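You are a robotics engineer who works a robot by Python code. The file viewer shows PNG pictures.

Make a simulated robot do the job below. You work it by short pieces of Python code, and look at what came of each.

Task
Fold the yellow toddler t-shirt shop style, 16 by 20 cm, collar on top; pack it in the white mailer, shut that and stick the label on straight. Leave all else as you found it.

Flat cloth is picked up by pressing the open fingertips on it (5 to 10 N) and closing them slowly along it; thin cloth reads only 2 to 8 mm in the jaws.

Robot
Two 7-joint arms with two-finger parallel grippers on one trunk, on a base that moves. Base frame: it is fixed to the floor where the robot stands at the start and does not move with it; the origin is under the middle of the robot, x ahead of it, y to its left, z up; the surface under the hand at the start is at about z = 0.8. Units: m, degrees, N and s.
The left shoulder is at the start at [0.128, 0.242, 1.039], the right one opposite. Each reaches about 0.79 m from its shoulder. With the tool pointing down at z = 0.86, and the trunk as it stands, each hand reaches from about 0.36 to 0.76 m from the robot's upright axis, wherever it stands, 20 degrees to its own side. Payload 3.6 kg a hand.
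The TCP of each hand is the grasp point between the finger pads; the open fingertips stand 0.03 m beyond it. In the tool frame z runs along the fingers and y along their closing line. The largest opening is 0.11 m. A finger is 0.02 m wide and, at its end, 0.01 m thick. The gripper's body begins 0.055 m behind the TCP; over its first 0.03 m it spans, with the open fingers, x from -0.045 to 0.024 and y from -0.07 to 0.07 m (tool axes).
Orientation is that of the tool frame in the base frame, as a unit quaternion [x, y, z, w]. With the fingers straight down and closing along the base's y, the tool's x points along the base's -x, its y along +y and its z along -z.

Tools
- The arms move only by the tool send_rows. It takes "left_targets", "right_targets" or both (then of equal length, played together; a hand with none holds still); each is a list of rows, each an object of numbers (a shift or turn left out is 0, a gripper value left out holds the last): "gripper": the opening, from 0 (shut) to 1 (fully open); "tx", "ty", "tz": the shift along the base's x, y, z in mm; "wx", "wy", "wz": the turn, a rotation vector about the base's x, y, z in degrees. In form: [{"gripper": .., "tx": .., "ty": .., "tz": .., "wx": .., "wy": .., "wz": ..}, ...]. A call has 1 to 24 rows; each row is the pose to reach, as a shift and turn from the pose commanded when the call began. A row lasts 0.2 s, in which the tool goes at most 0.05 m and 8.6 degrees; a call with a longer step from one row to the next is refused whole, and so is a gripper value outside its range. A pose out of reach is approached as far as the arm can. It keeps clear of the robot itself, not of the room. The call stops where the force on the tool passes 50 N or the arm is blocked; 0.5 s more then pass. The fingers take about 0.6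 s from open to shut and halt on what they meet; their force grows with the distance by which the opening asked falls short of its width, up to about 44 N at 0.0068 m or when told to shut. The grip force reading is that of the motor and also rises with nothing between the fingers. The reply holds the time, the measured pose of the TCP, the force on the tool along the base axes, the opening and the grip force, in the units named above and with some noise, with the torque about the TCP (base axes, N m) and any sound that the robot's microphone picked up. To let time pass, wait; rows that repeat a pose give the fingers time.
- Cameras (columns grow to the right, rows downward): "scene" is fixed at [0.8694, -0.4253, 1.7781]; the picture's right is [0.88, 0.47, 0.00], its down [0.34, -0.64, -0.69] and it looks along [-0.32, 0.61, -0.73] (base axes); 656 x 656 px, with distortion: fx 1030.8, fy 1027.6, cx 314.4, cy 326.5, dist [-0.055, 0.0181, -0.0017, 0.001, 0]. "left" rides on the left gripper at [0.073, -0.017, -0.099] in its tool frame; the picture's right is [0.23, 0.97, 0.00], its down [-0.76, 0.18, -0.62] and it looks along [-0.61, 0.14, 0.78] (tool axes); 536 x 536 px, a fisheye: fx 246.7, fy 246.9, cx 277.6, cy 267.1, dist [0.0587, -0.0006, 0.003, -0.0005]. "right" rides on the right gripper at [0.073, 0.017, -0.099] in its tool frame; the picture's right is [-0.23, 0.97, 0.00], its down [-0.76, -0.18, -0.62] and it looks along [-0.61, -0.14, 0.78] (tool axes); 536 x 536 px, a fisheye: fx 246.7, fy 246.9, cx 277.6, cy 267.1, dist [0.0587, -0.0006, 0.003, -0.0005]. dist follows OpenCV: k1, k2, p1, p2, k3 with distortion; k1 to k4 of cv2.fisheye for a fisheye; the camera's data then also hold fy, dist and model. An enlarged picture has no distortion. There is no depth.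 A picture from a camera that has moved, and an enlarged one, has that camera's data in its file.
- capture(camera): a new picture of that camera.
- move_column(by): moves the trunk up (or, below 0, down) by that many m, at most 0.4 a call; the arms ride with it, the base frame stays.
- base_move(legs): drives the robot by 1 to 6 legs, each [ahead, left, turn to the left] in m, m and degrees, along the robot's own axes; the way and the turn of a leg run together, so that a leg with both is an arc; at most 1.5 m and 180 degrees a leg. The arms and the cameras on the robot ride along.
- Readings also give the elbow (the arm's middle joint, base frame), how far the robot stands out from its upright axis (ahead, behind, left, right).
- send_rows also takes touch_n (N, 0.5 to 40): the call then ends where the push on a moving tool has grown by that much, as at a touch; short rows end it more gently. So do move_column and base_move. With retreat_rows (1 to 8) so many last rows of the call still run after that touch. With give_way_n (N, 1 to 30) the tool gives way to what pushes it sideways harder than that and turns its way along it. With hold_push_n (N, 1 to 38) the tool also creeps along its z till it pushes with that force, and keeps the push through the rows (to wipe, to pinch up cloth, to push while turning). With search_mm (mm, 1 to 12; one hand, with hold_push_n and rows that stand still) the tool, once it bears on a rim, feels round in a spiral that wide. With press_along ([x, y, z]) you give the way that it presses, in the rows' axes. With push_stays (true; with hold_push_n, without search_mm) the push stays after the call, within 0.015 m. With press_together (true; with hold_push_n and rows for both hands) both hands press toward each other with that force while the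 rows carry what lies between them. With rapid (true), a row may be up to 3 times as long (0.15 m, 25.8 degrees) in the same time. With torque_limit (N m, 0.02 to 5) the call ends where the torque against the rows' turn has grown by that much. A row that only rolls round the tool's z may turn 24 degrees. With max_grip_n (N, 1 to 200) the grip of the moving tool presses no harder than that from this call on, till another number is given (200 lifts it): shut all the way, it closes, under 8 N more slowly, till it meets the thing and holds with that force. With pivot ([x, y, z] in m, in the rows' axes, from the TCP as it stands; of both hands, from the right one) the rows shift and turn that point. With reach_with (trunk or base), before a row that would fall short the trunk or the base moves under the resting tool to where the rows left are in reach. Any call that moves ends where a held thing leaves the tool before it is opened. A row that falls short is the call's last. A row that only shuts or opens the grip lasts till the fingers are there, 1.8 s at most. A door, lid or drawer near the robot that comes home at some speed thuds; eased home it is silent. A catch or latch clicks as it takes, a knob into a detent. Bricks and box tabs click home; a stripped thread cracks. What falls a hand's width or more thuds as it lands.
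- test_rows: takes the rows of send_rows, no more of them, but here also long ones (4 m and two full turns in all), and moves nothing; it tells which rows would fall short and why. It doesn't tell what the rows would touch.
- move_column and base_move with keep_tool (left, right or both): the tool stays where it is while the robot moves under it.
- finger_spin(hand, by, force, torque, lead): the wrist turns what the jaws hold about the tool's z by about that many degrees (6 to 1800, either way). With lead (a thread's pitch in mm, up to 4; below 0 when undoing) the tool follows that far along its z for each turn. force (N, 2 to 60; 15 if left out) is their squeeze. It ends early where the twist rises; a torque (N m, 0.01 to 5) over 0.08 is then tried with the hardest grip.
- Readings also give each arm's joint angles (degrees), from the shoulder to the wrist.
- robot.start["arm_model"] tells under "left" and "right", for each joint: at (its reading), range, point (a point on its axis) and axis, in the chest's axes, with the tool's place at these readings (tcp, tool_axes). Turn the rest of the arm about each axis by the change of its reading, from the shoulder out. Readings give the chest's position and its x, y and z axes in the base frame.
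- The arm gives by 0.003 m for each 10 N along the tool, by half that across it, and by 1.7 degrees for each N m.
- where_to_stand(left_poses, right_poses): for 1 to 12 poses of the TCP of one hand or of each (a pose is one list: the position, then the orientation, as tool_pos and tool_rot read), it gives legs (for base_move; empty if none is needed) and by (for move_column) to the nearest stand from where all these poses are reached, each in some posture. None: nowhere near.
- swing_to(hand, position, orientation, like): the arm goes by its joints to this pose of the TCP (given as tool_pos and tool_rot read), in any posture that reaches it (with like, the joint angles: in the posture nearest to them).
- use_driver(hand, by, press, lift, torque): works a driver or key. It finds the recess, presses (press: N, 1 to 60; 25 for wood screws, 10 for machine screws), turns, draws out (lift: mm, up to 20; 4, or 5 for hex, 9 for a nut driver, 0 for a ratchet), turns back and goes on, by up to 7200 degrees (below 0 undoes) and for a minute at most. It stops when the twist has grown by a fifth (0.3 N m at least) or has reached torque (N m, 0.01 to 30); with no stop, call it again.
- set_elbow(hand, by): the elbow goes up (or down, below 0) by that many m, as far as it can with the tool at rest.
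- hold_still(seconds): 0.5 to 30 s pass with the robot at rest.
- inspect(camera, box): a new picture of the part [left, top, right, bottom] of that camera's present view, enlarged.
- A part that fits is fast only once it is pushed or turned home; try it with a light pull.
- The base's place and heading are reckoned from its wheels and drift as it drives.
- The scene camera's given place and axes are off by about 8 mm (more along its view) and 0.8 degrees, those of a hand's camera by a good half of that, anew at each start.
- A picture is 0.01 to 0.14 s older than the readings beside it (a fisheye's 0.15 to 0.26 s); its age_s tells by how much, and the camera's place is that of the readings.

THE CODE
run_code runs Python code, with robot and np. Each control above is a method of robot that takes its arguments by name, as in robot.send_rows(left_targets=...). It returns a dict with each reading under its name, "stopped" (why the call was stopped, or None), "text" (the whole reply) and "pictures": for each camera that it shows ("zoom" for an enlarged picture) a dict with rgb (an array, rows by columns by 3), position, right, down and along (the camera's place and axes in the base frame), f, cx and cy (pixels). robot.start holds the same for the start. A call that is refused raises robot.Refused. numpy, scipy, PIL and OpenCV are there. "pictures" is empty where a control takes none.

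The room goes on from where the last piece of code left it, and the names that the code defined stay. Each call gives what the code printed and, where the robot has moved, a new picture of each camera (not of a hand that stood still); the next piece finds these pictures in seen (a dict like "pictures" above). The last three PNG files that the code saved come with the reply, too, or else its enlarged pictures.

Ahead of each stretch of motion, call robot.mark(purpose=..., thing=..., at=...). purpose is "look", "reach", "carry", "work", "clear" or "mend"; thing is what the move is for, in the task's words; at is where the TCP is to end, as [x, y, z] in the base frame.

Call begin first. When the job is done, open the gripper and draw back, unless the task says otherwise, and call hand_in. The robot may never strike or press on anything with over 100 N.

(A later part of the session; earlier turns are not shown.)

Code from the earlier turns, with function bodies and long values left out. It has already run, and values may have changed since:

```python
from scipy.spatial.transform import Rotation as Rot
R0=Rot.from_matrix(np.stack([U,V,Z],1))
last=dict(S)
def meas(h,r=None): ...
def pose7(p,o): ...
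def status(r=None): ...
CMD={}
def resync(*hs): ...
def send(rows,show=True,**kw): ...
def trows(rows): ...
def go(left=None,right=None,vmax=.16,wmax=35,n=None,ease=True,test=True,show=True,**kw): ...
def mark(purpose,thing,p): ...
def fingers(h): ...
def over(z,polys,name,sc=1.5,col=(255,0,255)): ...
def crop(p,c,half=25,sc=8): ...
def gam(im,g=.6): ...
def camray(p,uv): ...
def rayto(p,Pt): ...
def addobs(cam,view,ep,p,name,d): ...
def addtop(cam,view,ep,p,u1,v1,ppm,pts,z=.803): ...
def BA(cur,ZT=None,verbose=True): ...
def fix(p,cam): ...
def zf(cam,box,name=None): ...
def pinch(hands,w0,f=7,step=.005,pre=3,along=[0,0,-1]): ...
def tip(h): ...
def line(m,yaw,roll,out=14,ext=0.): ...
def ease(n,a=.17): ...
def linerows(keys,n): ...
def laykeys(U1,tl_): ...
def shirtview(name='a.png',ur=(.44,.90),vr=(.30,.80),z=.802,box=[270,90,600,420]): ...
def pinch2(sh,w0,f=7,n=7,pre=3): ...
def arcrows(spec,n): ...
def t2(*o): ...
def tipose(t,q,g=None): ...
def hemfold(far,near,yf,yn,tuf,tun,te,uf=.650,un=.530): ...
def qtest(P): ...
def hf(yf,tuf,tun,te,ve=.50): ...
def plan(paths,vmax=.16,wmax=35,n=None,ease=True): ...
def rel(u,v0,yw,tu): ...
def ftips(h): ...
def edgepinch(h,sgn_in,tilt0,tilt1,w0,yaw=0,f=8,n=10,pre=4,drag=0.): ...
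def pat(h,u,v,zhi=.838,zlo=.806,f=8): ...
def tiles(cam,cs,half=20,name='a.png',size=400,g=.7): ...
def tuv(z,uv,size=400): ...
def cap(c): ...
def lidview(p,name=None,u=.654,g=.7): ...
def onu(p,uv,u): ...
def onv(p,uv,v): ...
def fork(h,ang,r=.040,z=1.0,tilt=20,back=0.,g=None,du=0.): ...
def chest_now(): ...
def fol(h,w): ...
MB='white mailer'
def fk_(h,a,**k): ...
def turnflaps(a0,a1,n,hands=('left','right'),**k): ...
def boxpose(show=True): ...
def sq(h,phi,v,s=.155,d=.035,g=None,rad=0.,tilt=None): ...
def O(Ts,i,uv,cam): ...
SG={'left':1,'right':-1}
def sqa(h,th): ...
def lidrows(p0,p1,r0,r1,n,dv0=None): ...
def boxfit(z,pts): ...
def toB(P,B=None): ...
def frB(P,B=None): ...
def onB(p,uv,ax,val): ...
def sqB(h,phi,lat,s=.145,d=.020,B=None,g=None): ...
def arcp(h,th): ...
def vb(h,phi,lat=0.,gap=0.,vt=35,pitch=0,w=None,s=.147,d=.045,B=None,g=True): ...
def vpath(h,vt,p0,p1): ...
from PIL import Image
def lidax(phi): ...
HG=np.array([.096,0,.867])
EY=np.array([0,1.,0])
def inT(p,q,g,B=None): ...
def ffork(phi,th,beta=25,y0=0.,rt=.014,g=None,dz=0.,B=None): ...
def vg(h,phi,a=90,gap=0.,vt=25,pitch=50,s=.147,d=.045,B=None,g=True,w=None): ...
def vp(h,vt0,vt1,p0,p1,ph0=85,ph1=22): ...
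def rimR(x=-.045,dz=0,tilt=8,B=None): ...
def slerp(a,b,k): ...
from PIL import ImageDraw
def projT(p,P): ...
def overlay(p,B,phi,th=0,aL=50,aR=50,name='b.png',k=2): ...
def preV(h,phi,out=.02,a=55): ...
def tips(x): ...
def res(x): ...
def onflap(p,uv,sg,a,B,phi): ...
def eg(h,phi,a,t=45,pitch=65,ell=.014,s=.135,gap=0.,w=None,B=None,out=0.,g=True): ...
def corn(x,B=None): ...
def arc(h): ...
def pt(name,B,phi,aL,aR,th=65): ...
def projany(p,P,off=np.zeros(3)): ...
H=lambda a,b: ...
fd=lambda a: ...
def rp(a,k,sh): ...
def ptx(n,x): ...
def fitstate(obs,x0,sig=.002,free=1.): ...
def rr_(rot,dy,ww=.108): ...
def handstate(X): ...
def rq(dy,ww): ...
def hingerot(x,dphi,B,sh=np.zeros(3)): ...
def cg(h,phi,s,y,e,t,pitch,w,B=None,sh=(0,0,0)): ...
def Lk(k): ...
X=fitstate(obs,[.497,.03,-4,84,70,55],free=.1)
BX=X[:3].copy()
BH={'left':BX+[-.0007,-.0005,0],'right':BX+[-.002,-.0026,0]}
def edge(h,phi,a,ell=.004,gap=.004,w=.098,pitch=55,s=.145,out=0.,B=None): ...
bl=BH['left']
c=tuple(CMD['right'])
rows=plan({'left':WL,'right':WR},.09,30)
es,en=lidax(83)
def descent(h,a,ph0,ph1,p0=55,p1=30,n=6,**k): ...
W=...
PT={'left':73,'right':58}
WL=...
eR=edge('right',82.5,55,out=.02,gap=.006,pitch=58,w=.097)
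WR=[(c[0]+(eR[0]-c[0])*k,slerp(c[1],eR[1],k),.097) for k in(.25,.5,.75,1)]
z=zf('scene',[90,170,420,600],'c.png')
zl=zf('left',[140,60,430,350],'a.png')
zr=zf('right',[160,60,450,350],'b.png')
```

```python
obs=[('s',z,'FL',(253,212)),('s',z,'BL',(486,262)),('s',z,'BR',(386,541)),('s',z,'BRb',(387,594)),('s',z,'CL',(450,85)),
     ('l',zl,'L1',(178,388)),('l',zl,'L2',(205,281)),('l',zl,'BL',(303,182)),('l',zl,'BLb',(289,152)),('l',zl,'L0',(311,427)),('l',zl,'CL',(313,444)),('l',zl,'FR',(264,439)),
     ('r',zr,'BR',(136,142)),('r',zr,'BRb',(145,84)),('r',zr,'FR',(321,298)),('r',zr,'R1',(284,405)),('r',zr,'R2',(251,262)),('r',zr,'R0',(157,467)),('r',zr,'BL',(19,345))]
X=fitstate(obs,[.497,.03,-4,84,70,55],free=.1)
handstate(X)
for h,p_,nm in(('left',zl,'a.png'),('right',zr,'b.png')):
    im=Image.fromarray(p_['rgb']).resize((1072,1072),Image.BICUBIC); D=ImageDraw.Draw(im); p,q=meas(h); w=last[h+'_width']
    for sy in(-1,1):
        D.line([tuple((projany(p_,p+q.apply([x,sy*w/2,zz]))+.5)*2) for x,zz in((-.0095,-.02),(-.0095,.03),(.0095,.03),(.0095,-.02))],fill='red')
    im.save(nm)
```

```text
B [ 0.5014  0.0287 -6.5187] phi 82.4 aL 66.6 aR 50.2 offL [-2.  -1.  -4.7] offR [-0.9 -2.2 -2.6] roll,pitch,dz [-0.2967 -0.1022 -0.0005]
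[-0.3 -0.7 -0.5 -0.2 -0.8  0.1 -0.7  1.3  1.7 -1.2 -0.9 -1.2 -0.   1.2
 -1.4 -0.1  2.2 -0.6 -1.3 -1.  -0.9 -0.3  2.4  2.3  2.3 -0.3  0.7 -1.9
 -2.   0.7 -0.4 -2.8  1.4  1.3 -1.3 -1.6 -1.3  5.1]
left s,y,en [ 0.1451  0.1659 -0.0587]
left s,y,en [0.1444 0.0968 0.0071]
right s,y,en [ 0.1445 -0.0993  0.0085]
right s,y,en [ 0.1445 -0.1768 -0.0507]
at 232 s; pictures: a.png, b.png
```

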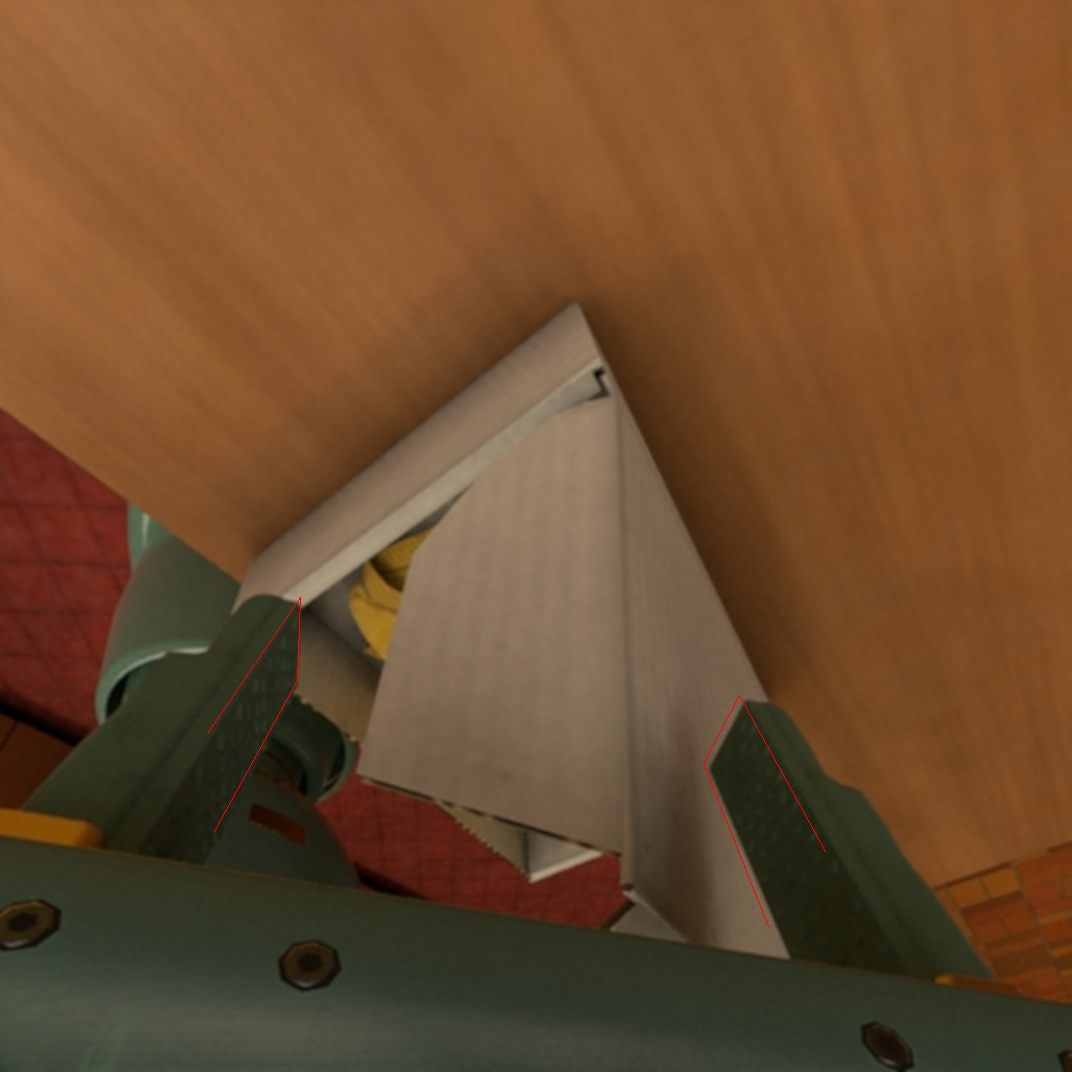

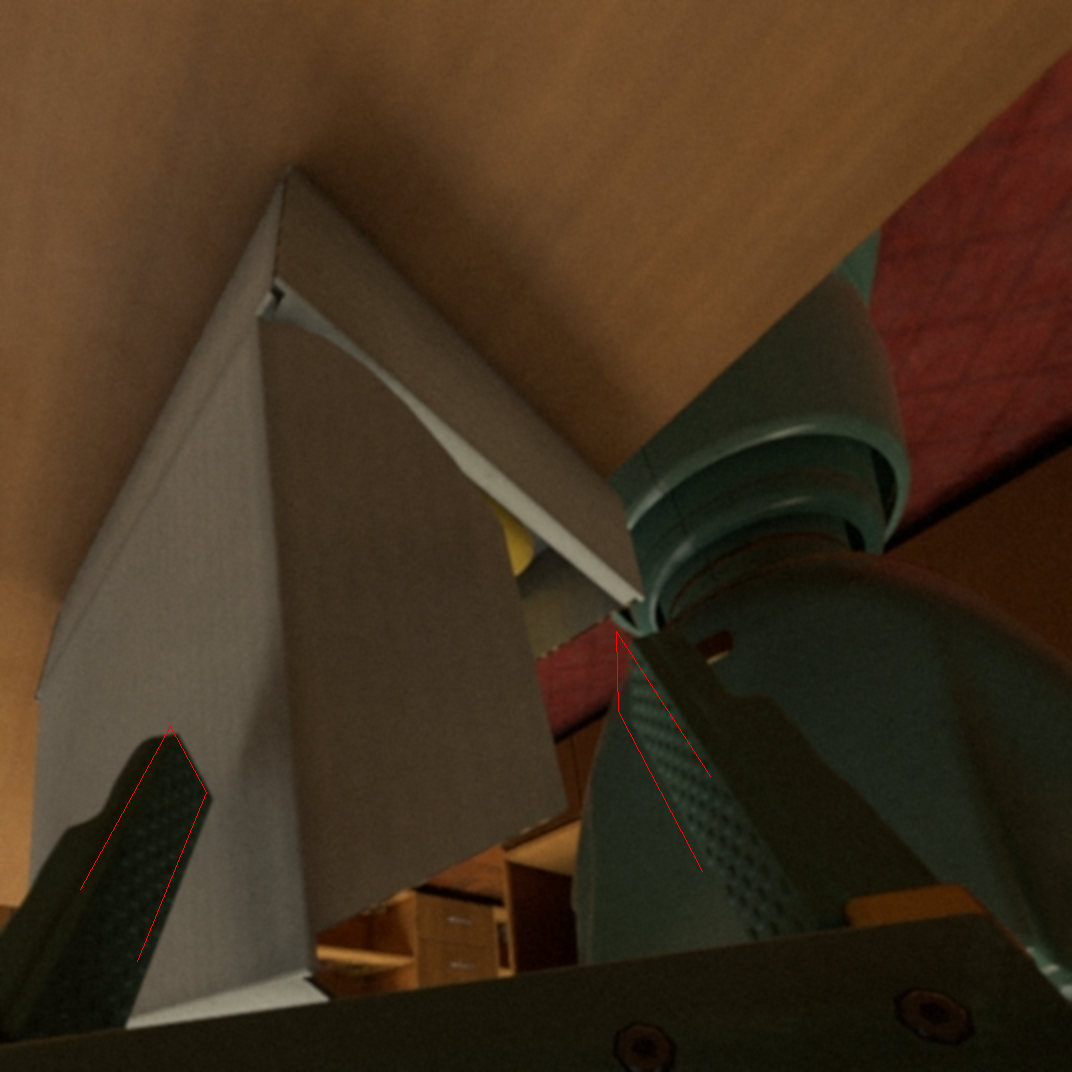

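```python
BX=np.array([.5016,.0287,-6.3]); BH={'left':BX+[-.0014,-.0008,0],'right':BX+[0,-.001,0]}
WM={'left':.0954,'right':.0978}; A0={'left':65.5,'right':52}; A1={'left':103,'right':102}
def ng(x): return (x[0],x[1],None)
P={h:[ng(edge(h,82.4,A0[h],out=.005,pitch=PT[h],w=WM[h],gap=.0045))]+[ng(edge(h,82.4+k*.6,A0[h]+(A1[h]-A0[h])*k,pitch=PT[h],w=WM[h],gap=.0045)) for k in np.linspace(.1,1,7)] for h in SG}
rows=plan(P,.04,25); print(len(rows['left']),trows(rows))
mark('work',MB,P['left'][-1][0])
r=send(rows)
for h in SG: print(h,R0.inv().apply(last[h+'_wrist_torque']).round(2))
z=zf('scene',[90,170,420,600],'c.png'); zl=zf('left',[150,60,420,330],'a.png'); zr=zf('right',[160,60,430,330],'b.png'); cl,cr=cap('left'),cap('right')
```

```text
11 every row is in reach
t=234.3 stop=None
  L p=[0.5693 0.1076 1.0353] z=[-0.11 -0.2  -0.97] y=[ 0.62 -0.78  0.09] F=[-1.6  6.   2.2] w=0.0935 gf=3.3
  R p=[ 0.5578 -0.0696  1.0301] z=[-0.22  0.4  -0.89] y=[-0.78 -0.63 -0.08] F=[ 1.6 -7.5  1.1] w=0.0973 gf=2.9
  | left joints allow a turn about the tool's z of: [150.0, -220.0]
  | right joints allow a turn about the tool's z of: [100.0, -240.0]
left [ 0.01  0.03 -0.1 ]
right [ 0.   -0.09 -0.48]
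at 234 s; pictures: scene, right, left, c.png, a.png, b.png
```

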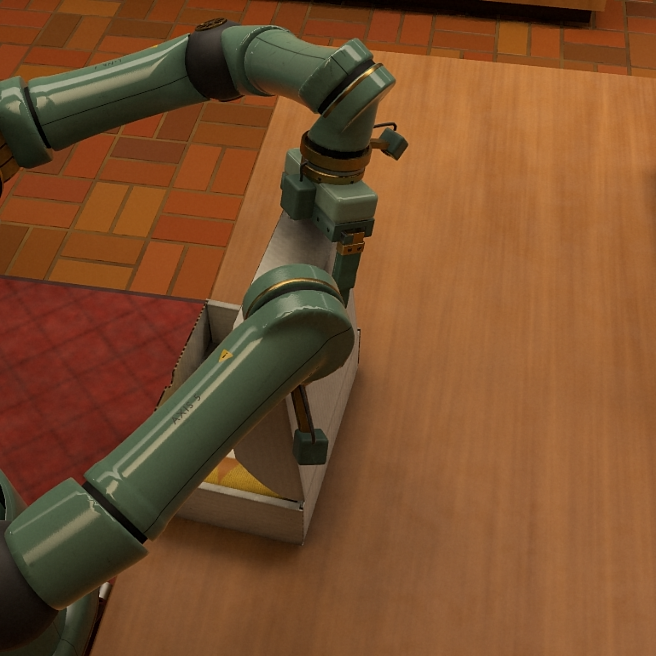

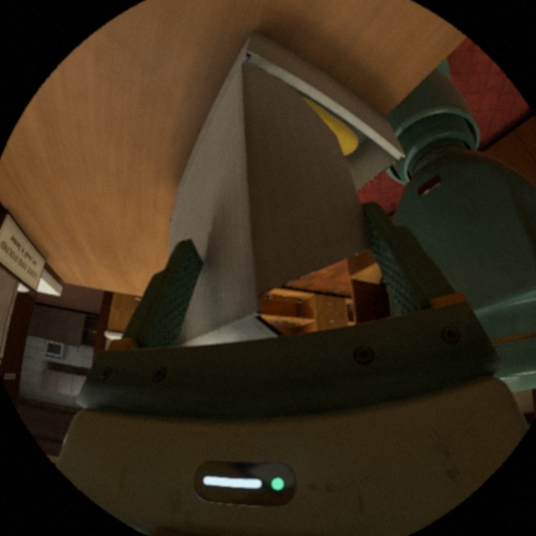

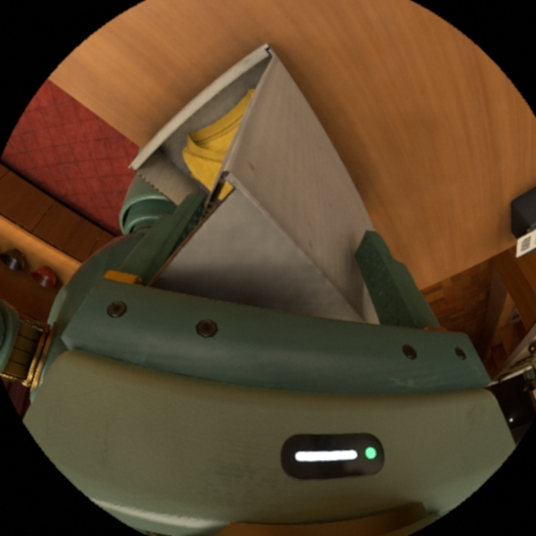

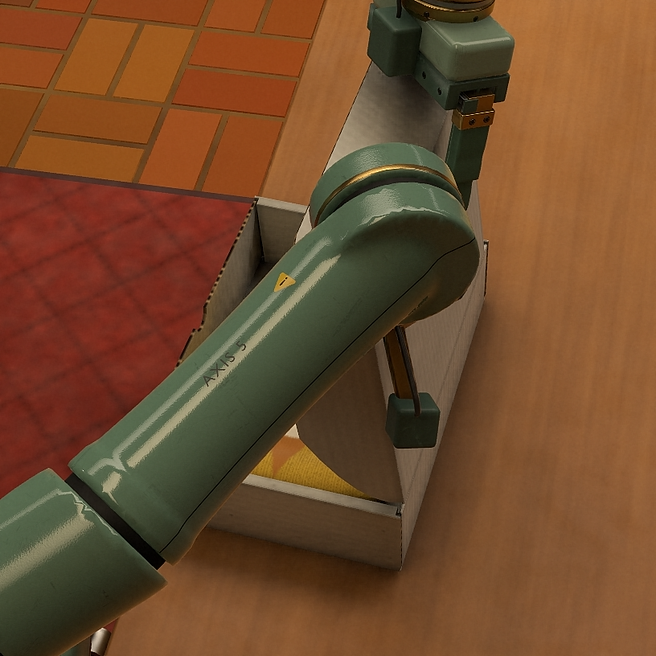

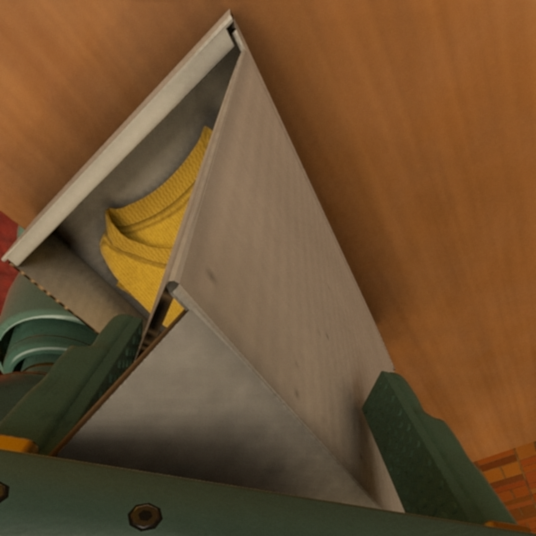

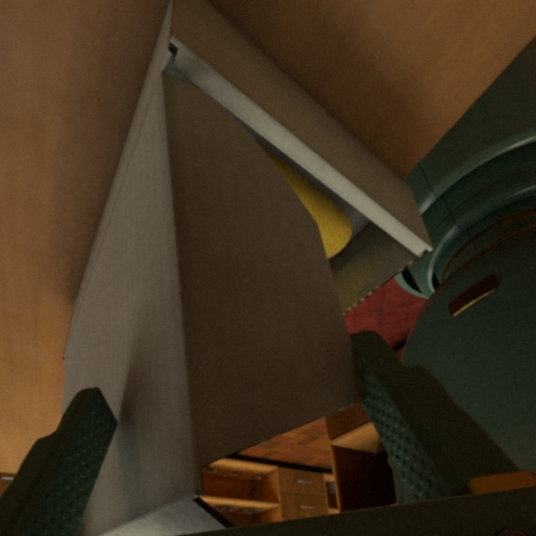

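```python
obs=[('s',z,'FL',(254,197)),('s',z,'BL',(488,240)),('s',z,'BR',(400,514)),('s',z,'BRb',(400,569)),('s',z,'R2',(299,437)),
     ('l',zl,'L1',(139,351)),('l',zl,'BL',(234,25)),('l',zl,'FL',(2,260)),('l',zl,'CL',(172,287)),
     ('r',zr,'BR',(172,38)),('r',zr,'FR',(431,249)),('r',zr,'R1',(363,400)),('r',zr,'R2',(317,226)),('r',zr,'R0',(201,467)),('r',zr,'CR',(198,496)),('r',zr,'BL',(63,358))]
X=fitstate(obs,[.50,.045,-5,84,115,85],free=1)
handstate(X)
zl2=zf('left',[140,160,280,300],'a.png'); zr2=zf('right',[300,170,420,290],'b.png')
```

```text
B [ 0.5027  0.0485 -4.8508] phi 83.9 aL 118.0 aR 72.1 offL [-1.6 -1.8 -4.1] offR [-0.3 -4.1 -0.2] roll,pitch,dz [-0.3203  0.6264 -0.0003]
[ 1.1 -1.8 -0.2  1.3  0.   1.3 -0.5  1.2 -0.8 -1.7 -1.9  5.1 -1.5 -1.7
  4.2 -0.6 -0.8 -2.   0.1 -0.3 -0.   1.5  1.1 -1.9  1.7  1.2 -1.7 -1.
 -1.3 -0.7 -0.3  1.1]
left s,y,en [ 0.1443  0.0856 -0.0614]
left s,y,en [0.1457 0.0182 0.0033]
right s,y,en [ 0.145  -0.0623  0.0056]
right s,y,en [ 0.1442 -0.1294 -0.065 ]
at 234 s; pictures: a.png, b.png
```

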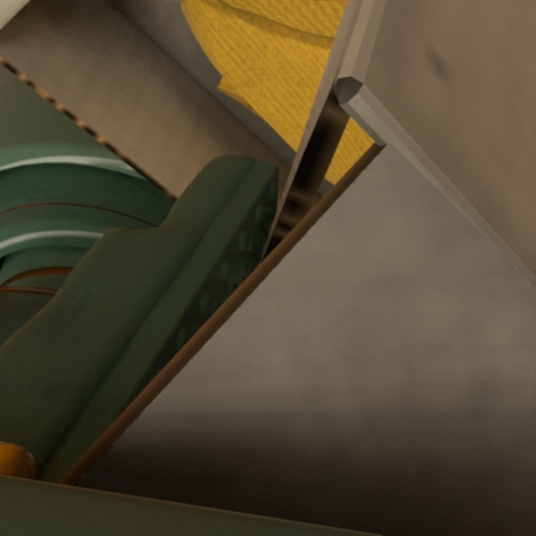

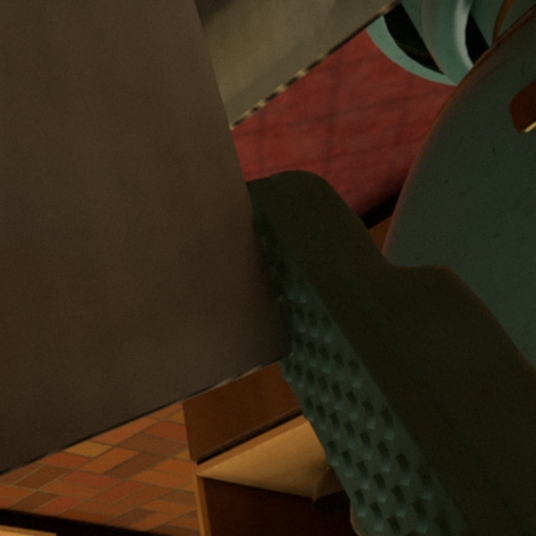

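```python
def run(rows,**kw):
    """send rows; after a stop for a lightened grip go on from the next row"""
    for _ in range(4):
        r=send(rows,show=False,**kw)
        if not r['stopped'] or 'held thing' not in r['stopped']: break
        print('..',r['stopped'][:60])
        for h in SG:
            g=CMD[h][2]; resync(h); CMD[h][2]=g
        d=[sum(np.linalg.norm(R_[i][0]-CMD[h][0])+.1*(R_[i][1]*CMD[h][1].inv()).magnitude() for h,R_ in rows.items()) for i in range(len(next(iter(rows.values()))))]
        i=int(np.argmin(d))+1
        if i>=len(d): break
        rows={h:R_[i:] for h,R_ in rows.items()}
    status(r); return r
BX=X[:3].copy(); PH=X[3]; es,en=lidax(PH); QB=Rot.from_euler('z',BX[2],degrees=True)
fd=lambda a: -EY*np.cos(np.radians(a))-en*np.sin(np.radians(a))
ER=frB(HG-EY*.1215+es*.148+fd(73)*.0605); p,q,_=CMD['right']; up=-q.apply([0,1,0])
print('deflection',(meas('right')[0]-p).round(4))
def rs(a,rot,k,relax):
    Q=Rot.from_rotvec(QB.apply(es)*np.radians(rot))
    return (ER+Q.apply(p+up*k*(.11-.0975)/2-ER)+QB.apply(.0605*(fd(a)-fd(73))-EY*.0028*relax),Q*q,.11)
R_=[rs(73,-1,.15,.2),rs(73,-2.5,.6,.7),rs(74,-4,1,1),rs(78,-4.5,1,1),rs(84,-4.5,1,1),rs(90,-4.5,1,1),rs(96,-4.5,1,1),rs(101,-4.5,1,1),rs(103,-4.5,1,1)]
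print(trows({'right':R_}))
mark('work',MB,R_[-1][0])
r=run({'right':R_})
for h in SG: print(h,R0.inv().apply(last[h+'_wrist_torque']).round(2))
z=zf('scene',[90,170,420,600],'c.png'); zl=zf('left',[150,60,420,330],'a.png'); zr=zf('right',[160,60,430,330],'b.png'); cl,cr=cap('left'),cap('right')
```

```text
deflection [ 0.0014 -0.0016  0.0003]
every row is in reach
t=236.4 stop=None
  L p=[0.5709 0.1073 1.0351] z=[-0.1  -0.2  -0.97] y=[ 0.64 -0.77  0.09] F=[3.7 3.1 1.3] w=0.0933 gf=2.7
  R p=[ 0.5645 -0.0402  1.0306] z=[-0.2   0.42 -0.88] y=[-0.82 -0.57 -0.09] F=[-3.  -5.2  0.8] w=0.1100 gf=0.4
  | right joints allow a turn about the tool's z of: [90.0, -250.0]
left [ 0.08 -0.16  0.32]
right [ 0.23 -0.01 -0.01]
at 236 s; pictures: scene, right, c.png, a.png, b.png
```

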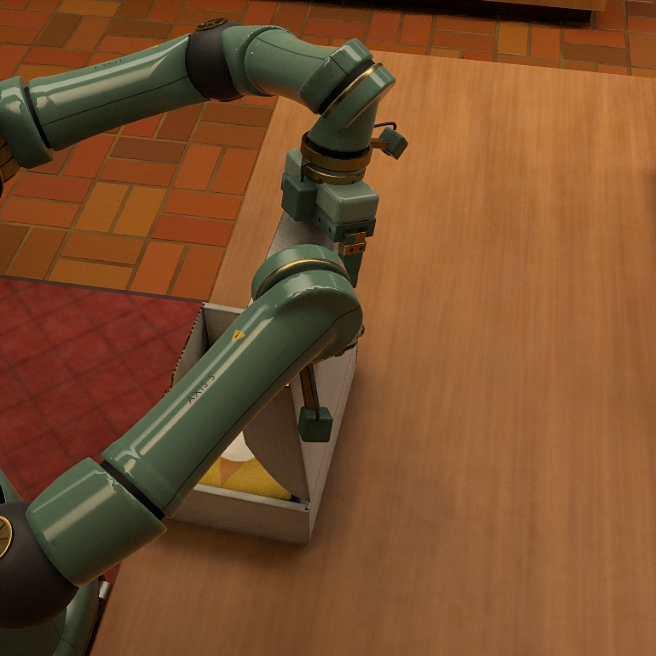

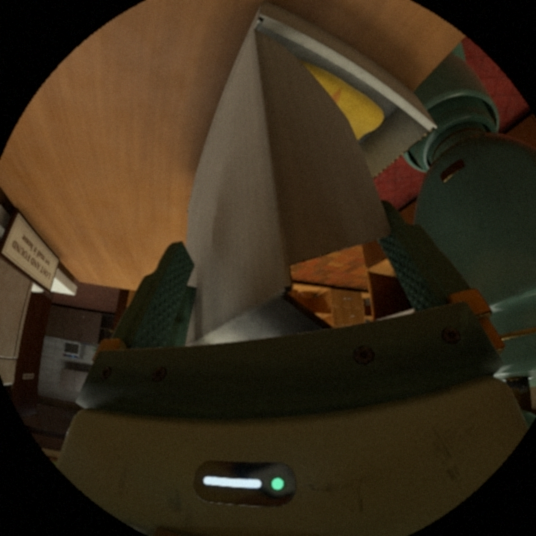

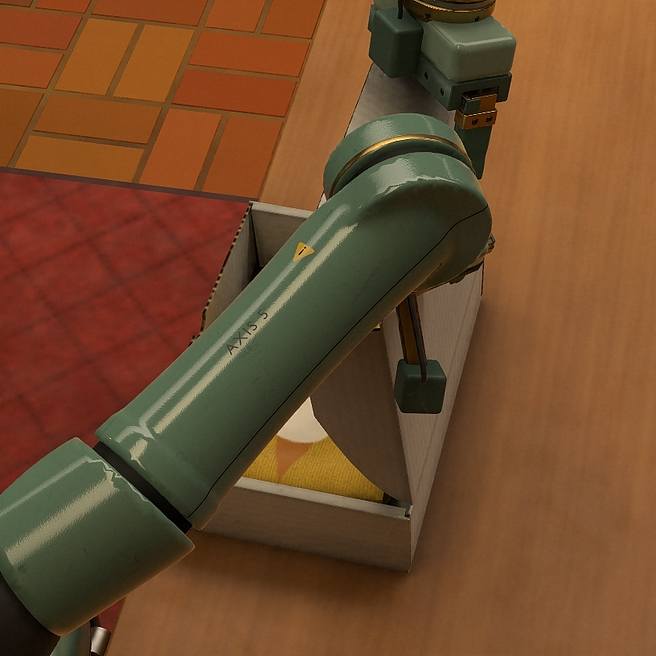

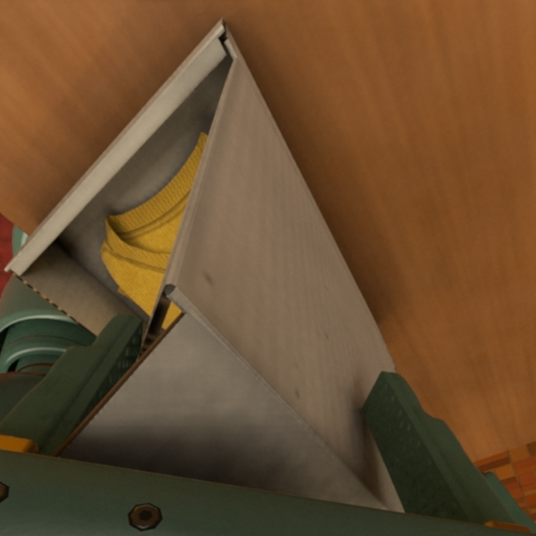

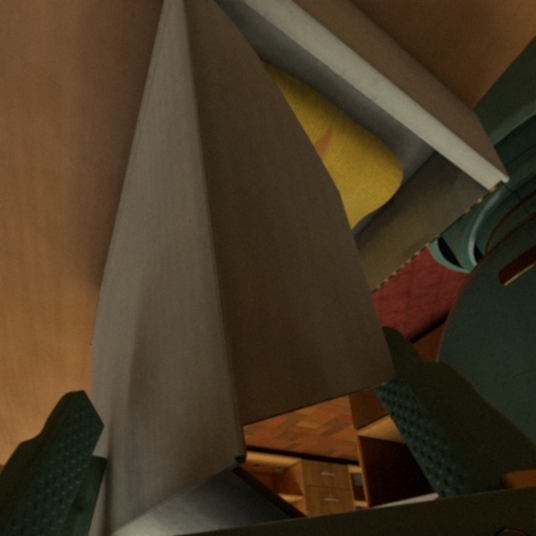

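```python
obs=[('s',z,'FL',(249,203)),('s',z,'BR',(410,518)),('s',z,'BRb',(410,573)),('s',z,'R2',(314,413)),
     ('l',zl,'L1',(140,350)),('l',zl,'BL',(227,34)),('l',zl,'FL',(5,270)),('l',zl,'CL',(169,291)),
     ('r',cr,'BR',(259,14)),('r',zr,'FR',(508,180)),('r',zr,'R1',(395,378)),('r',zr,'R2',(337,192)),('r',zr,'R0',(243,426)),('r',zr,'CR',(240,460)),('r',zr,'BL',(91,344))]
X=fitstate(obs,[.50,.045,-3,84,115,100],free=1)
handstate(X)
zr2=zf('right',[230,230,420,360],'b.png'); z2=zf('scene',[240,170,390,320],'a.png')
```

```text
B [ 0.5044  0.0446 -2.874 ] phi 83.6 aL 117.8 aR 93.7 offL [-2.2 -0.9 -4.5] offR [-0.3 -4.   1.3] roll,pitch,dz [-0.3882  1.2295 -0.0009]
[ 1.2 -2.4  0.2  1.1 -1.5  0.8 -0.3  0.2 -2.3  6.3 -1.  -1.5  4.4 -1.2
 -1.1 -2.7  0.3 -0.6  0.6  0.6 -0.3 -1.5  1.5  2.  -1.6 -1.5 -0.9 -0.4
 -0.5  0.5]
left s,y,en [ 0.1439  0.0879 -0.0583]
left s,y,en [0.1454 0.0194 0.0051]
right s,y,en [ 0.1456 -0.0293  0.0157]
right s,y,en [ 0.1453 -0.0965 -0.0714]
at 236 s; pictures: b.png, a.png
```

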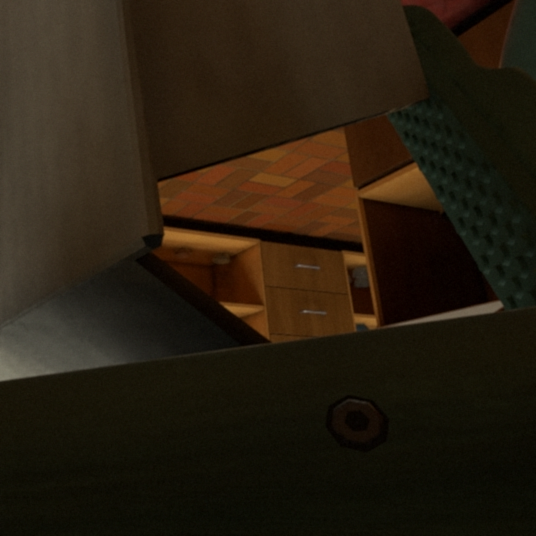

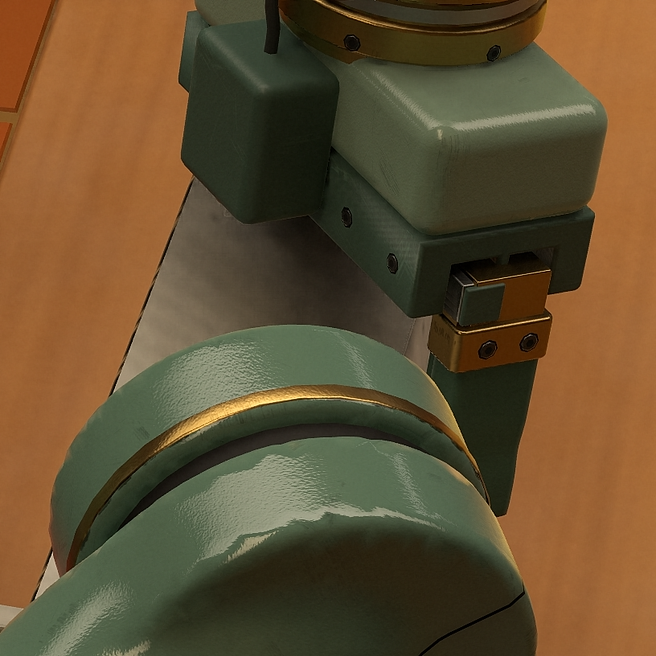

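```python
BX=np.array([.5038,.0446,-2.9]); PH=83.8
pL,qL,_=CMD['left']; pR,qR,_=CMD['right']; upR=-qR.apply([0,1,0])
def rq(dy,ww): return (pR+[0,dy,0]+upR*(ww-.11)/2,qR,ww)
RA=[rq(.002,.108),rq(.004,.102),rq(.004,.098),rq(.004,.098)]
S={'left':(pL,qL,.094),'right':RA[-1]}
def repitch(h,x,dp):
    p,q,w=x; c=p+q.apply([-.0095,0,.03]); Q=Rot.from_rotvec(q.apply([0,1,0])*np.radians(dp))
    return (c+Q.apply(p-c),Q*q,w)
print(repitch('left',S['left'],-20)[1].apply([0,0,1]),repitch('right',S['right'],-20)[1].apply([0,0,1]))
def down(h,k,dp,ph1=30): return hingerot(repitch(h,S[h],-dp*k),(ph1-PH)*k,BX)
for dl,dr in((15,0),(22,8),(28,14),(33,20)):
    print(dl,dr,qtest({'left':[down('left',k,dl) for k in(.2,.4,.6,.8,.9,1)],'right':[down('right',k,dr) for k in(.2,.4,.6,.8,.9,1)]}))
```

```text
[-0.3666 -0.3912 -0.8441] [-0.3727  0.6368 -0.6749]
15 0 left hand would fall short: row 6 (row 6: joint 4 at its end (1 is at the shoulder); short by 0.006 m and 2.0 degrees; the last pose is in reach with the trunk moved by 0.05 m; with reach_with the robot looks for a place from which the rows are in reach)
22 8 every row is in reach
28 14 every row is in reach
33 20 every row is in reach
at 236 s; pictures: scene
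```

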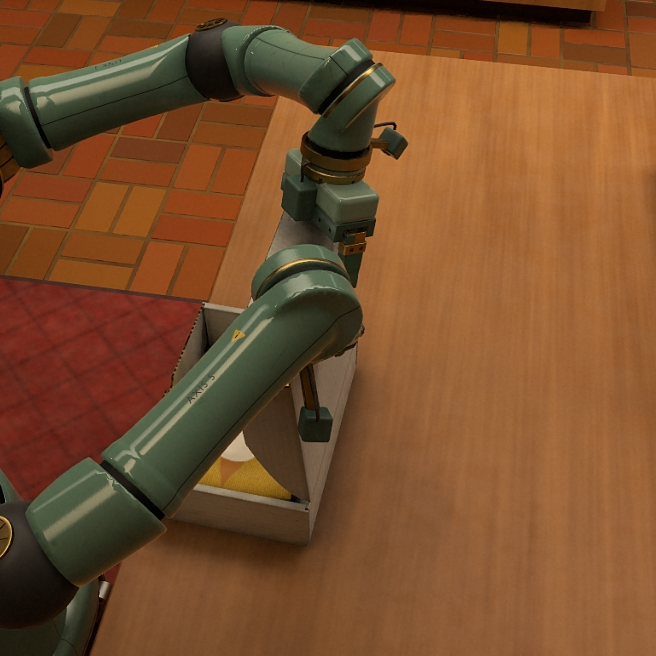

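```python
DP={'left':24,'right':8}
def dn(h,k):
    x=down(h,k,DP[h]); e_,_=lidax(PH+(30-PH)*k)
    return (x[0]-Rot.from_euler('z',BX[2],degrees=True).apply(e_)*.002*min(1,k*1.5),x[1],x[2])
ks=ease(9)*.54
rows={'left':[S['left']]*3+[dn('left',k) for k in ks],'right':RA[:3]+[dn('right',k) for k in ks]}
print(trows(rows))
mark('work',MB,rows['left'][-1][0])
r=run(rows)
for h in SG: print(h,R0.inv().apply(last[h+'_wrist_torque']).round(2))
z=zf('scene',[90,170,420,600],'c.png'); zl=zf('left',[110,0,420,330],'a.png'); zr=zf('right',[160,0,490,330],'b.png'); cl,cr=cap('left'),cap('right')
```

```text
every row is in reach
t=239.6 stop=None
  L p=[0.4993 0.1139 0.9948] z=[ 0.19 -0.35 -0.92] y=[ 0.5  -0.77  0.4 ] F=[2.2 1.5 2.6] w=0.0931 gf=1.5
  R p=[ 0.4883 -0.0364  0.9901] z=[ 0.21  0.45 -0.87] y=[-0.67 -0.57 -0.47] F=[-0.9 -4.4  1.7] w=0.0983 gf=2.2
  | left joints allow a turn about the tool's z of: [170.0, -260.0]
  | right joints allow a turn about the tool's z of: [100.0, -280.0]
left [-0.01  0.03  0.2 ]
right [ 0.24  0.03 -0.08]
at 240 s; pictures: scene, right, left, c.png, a.png, b.png
```

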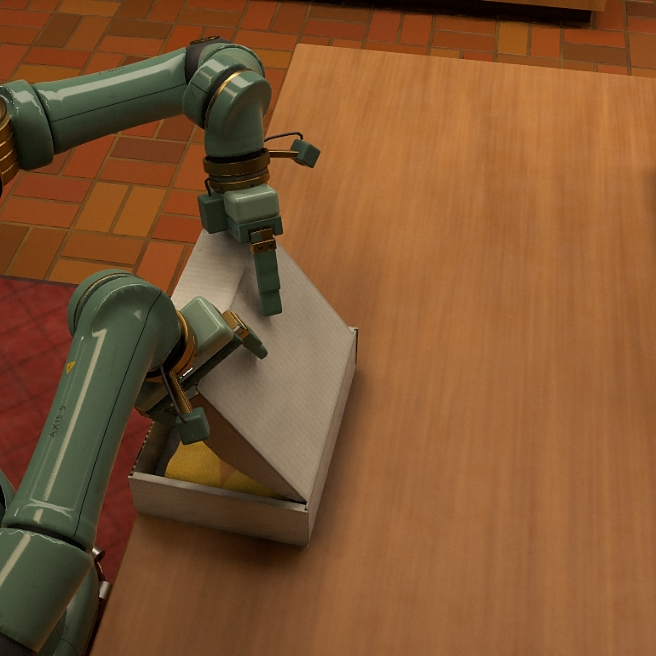

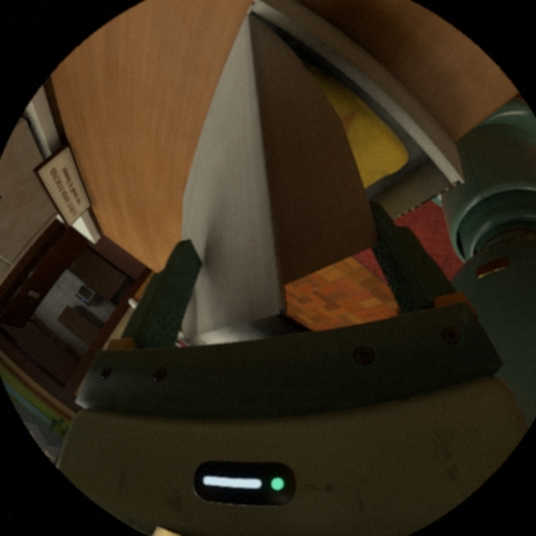

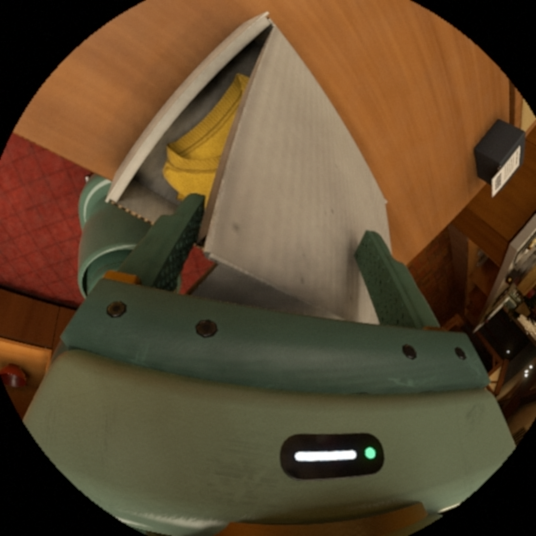

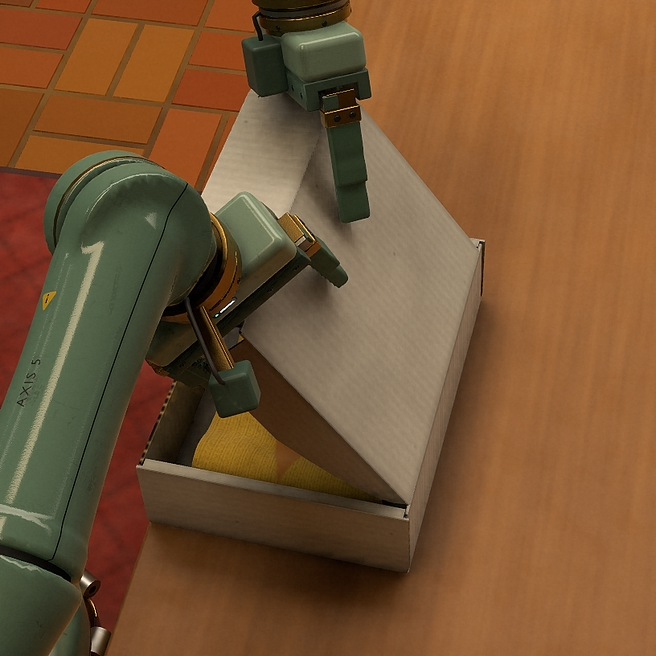

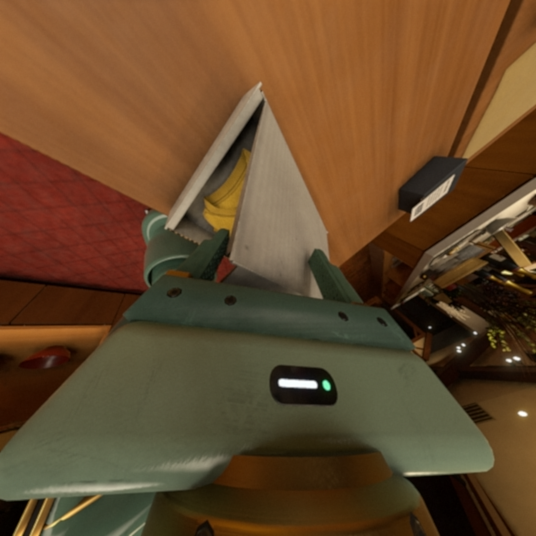

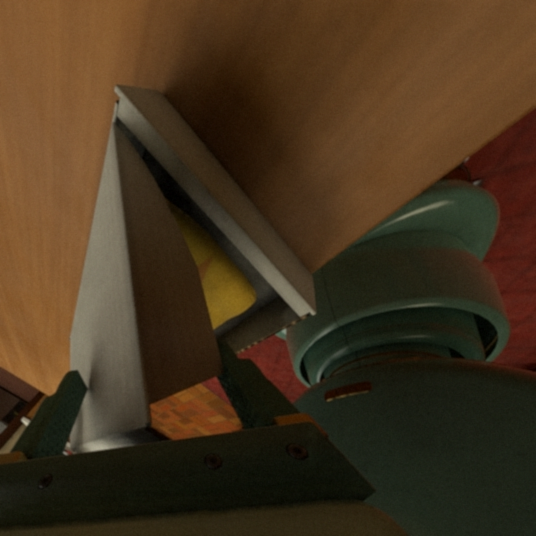

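```python
k1=(PH-28)/(PH-30)
ks=.54+ease(8)*(k1-.54)
rows={h:[dn(h,k) for k in ks] for h in SG}
print(trows(rows))
mark('work',MB,rows['left'][-1][0])
r=run(rows)
for h in SG: print(h,R0.inv().apply(last[h+'_wrist_torque']).round(2))
z=zf('scene',[90,230,400,570],'c.png'); zl=zf('left',[110,20,400,310],'a.png'); zr=zf('right',[160,20,470,330],'b.png'); cl,cr=cap('left'),cap('right')
```

```text
every row is in reach
t=241.8 stop=None
  L p=[0.4598 0.1177 0.9344] z=[ 0.41 -0.47 -0.78] y=[ 0.26 -0.76  0.6 ] F=[0.9 1.7 1.2] w=0.0930 gf=0.9
  R p=[ 0.4461 -0.0347  0.9281] z=[ 0.53  0.48 -0.7 ] y=[-0.4  -0.58 -0.71] F=[ 0.6 -3.8  3.1] w=0.0983 gf=3.0
  | left joints allow a turn about the tool's z of: [130.0, -220.0]
  | right joints allow a turn about the tool's z of: [60.0, -360.0]
left [0.04 0.04 0.02]
right [ 0.15  0.16 -0.1 ]
at 242 s; pictures: scene, right, left, c.png, a.png, b.png
```

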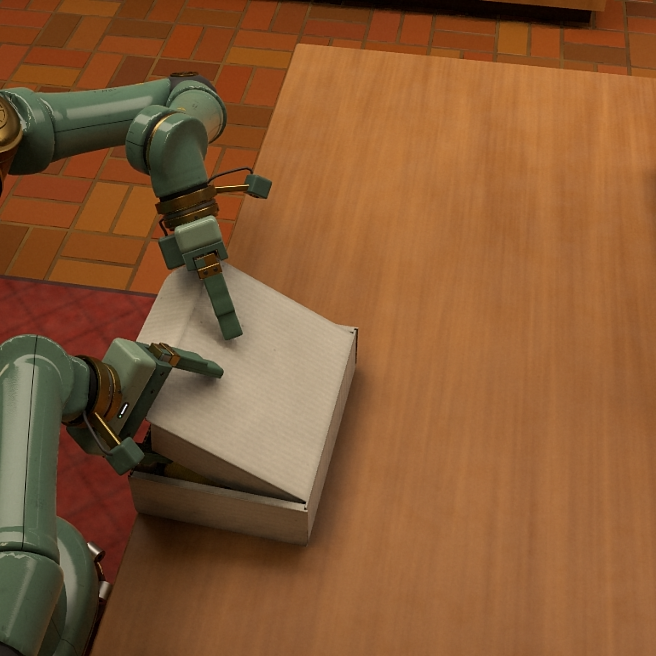

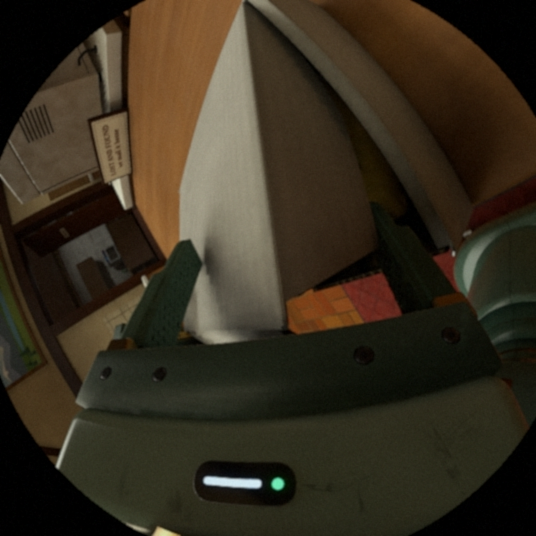

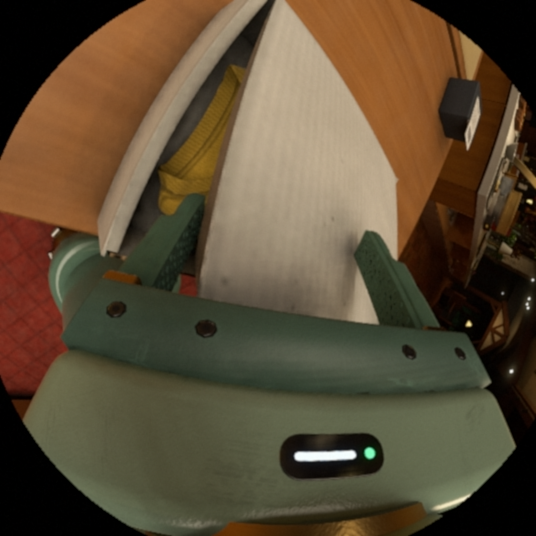

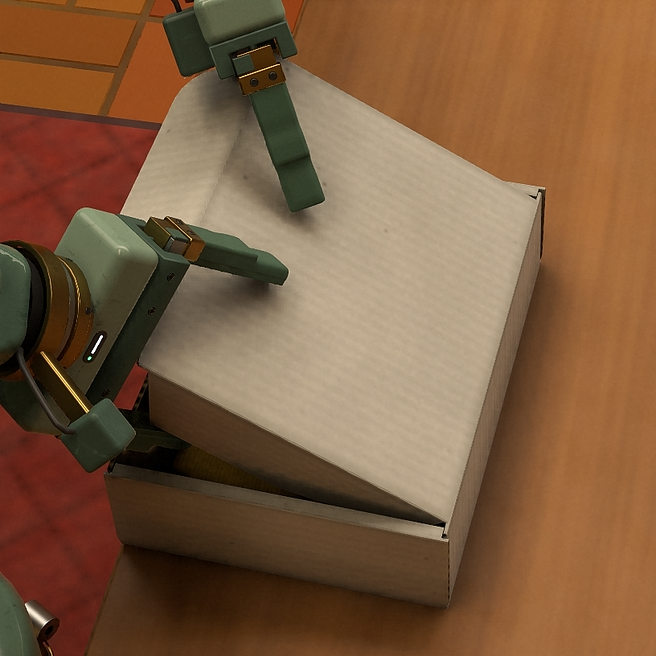

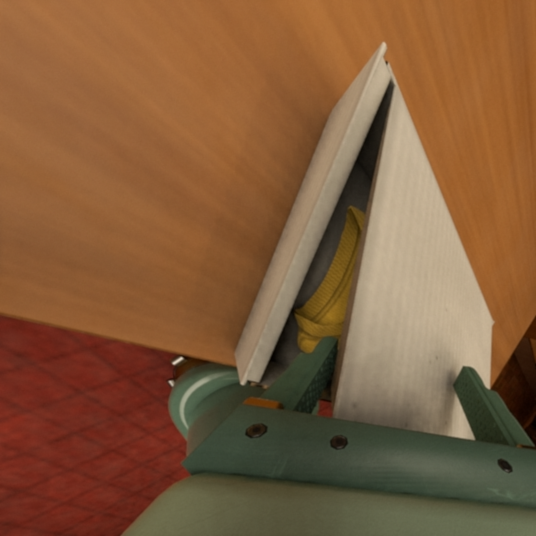

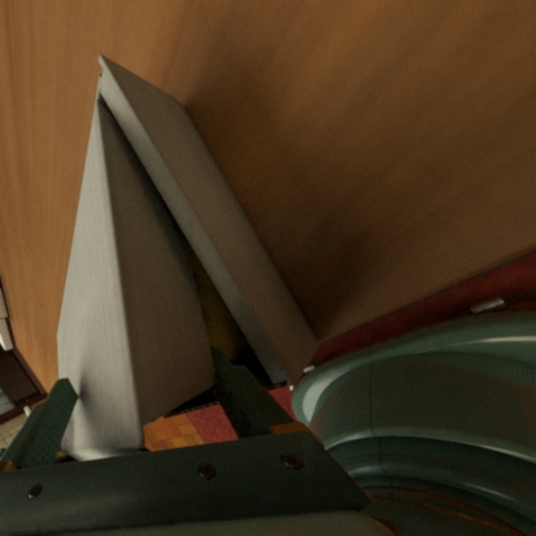

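```python
B3=boxfit(z,{'BL':(545,187),'BR':(447,540),'FR':(105,475)})
obs=[('s',z,'BL',(545,187)),('s',z,'BR',(447,540)),('s',z,'BRb',(447,607)),('s',z,'FR',(105,475)),('s',z,'FRb',(122,545)),('s',z,'CR',(139,363)),
     ('l',zl,'BL',(384,43)),('l',zl,'FL',(242,384)),('l',zl,'BR',(493,322)),('l',zl,'BLb',(327,119)),
     ('r',zr,'BR',(101,56)),('r',zr,'BRb',(185,105)),('r',zr,'FR',(291,386)),('r',zr,'R1',(215,386)),('r',zr,'R0',(141,422)),('r',zr,'CR',(138,452))]
X=fitstate(obs,[.504,.045,-3,28,110,100],free=.3)
handstate(X)
overlay(z,X[:3],X[3],60,110,X[5],'a.png')
```

```text
box centre [0.5045 0.0444] yaw -2.8079053762459094 res [-0.8 -1.   0.9  0.  -0.1  1. ]
B [ 0.504   0.0444 -2.9989] phi 28.5 aL 110.0 aR 101.5 offL [-2.1  1.  -2.8] offR [ 0.9 -4.1  2.6] roll,pitch,dz [0.2836 0.9355 0.0013]
[ 0.1  1.1  0.9  1.3 -0.   2.   0.1 -2.1 -1.7 -2.4  0.2 -0.1 -1.2  1.9
 -2.1 -1.2  2.   0.2  2.  -1.8 -0.2 -0.7 -2.4  2.4  4.7 -0.1 -0.7 -2.1
 -0.8  0.8  0.5 -1.3]
left s,y,en [ 0.1417  0.0872 -0.0604]
left s,y,en [0.1433 0.0181 0.0018]
right s,y,en [ 0.144  -0.0312  0.0058]
right s,y,en [ 0.1426 -0.0905 -0.0726]
at 242 s; pictures: a.png
```

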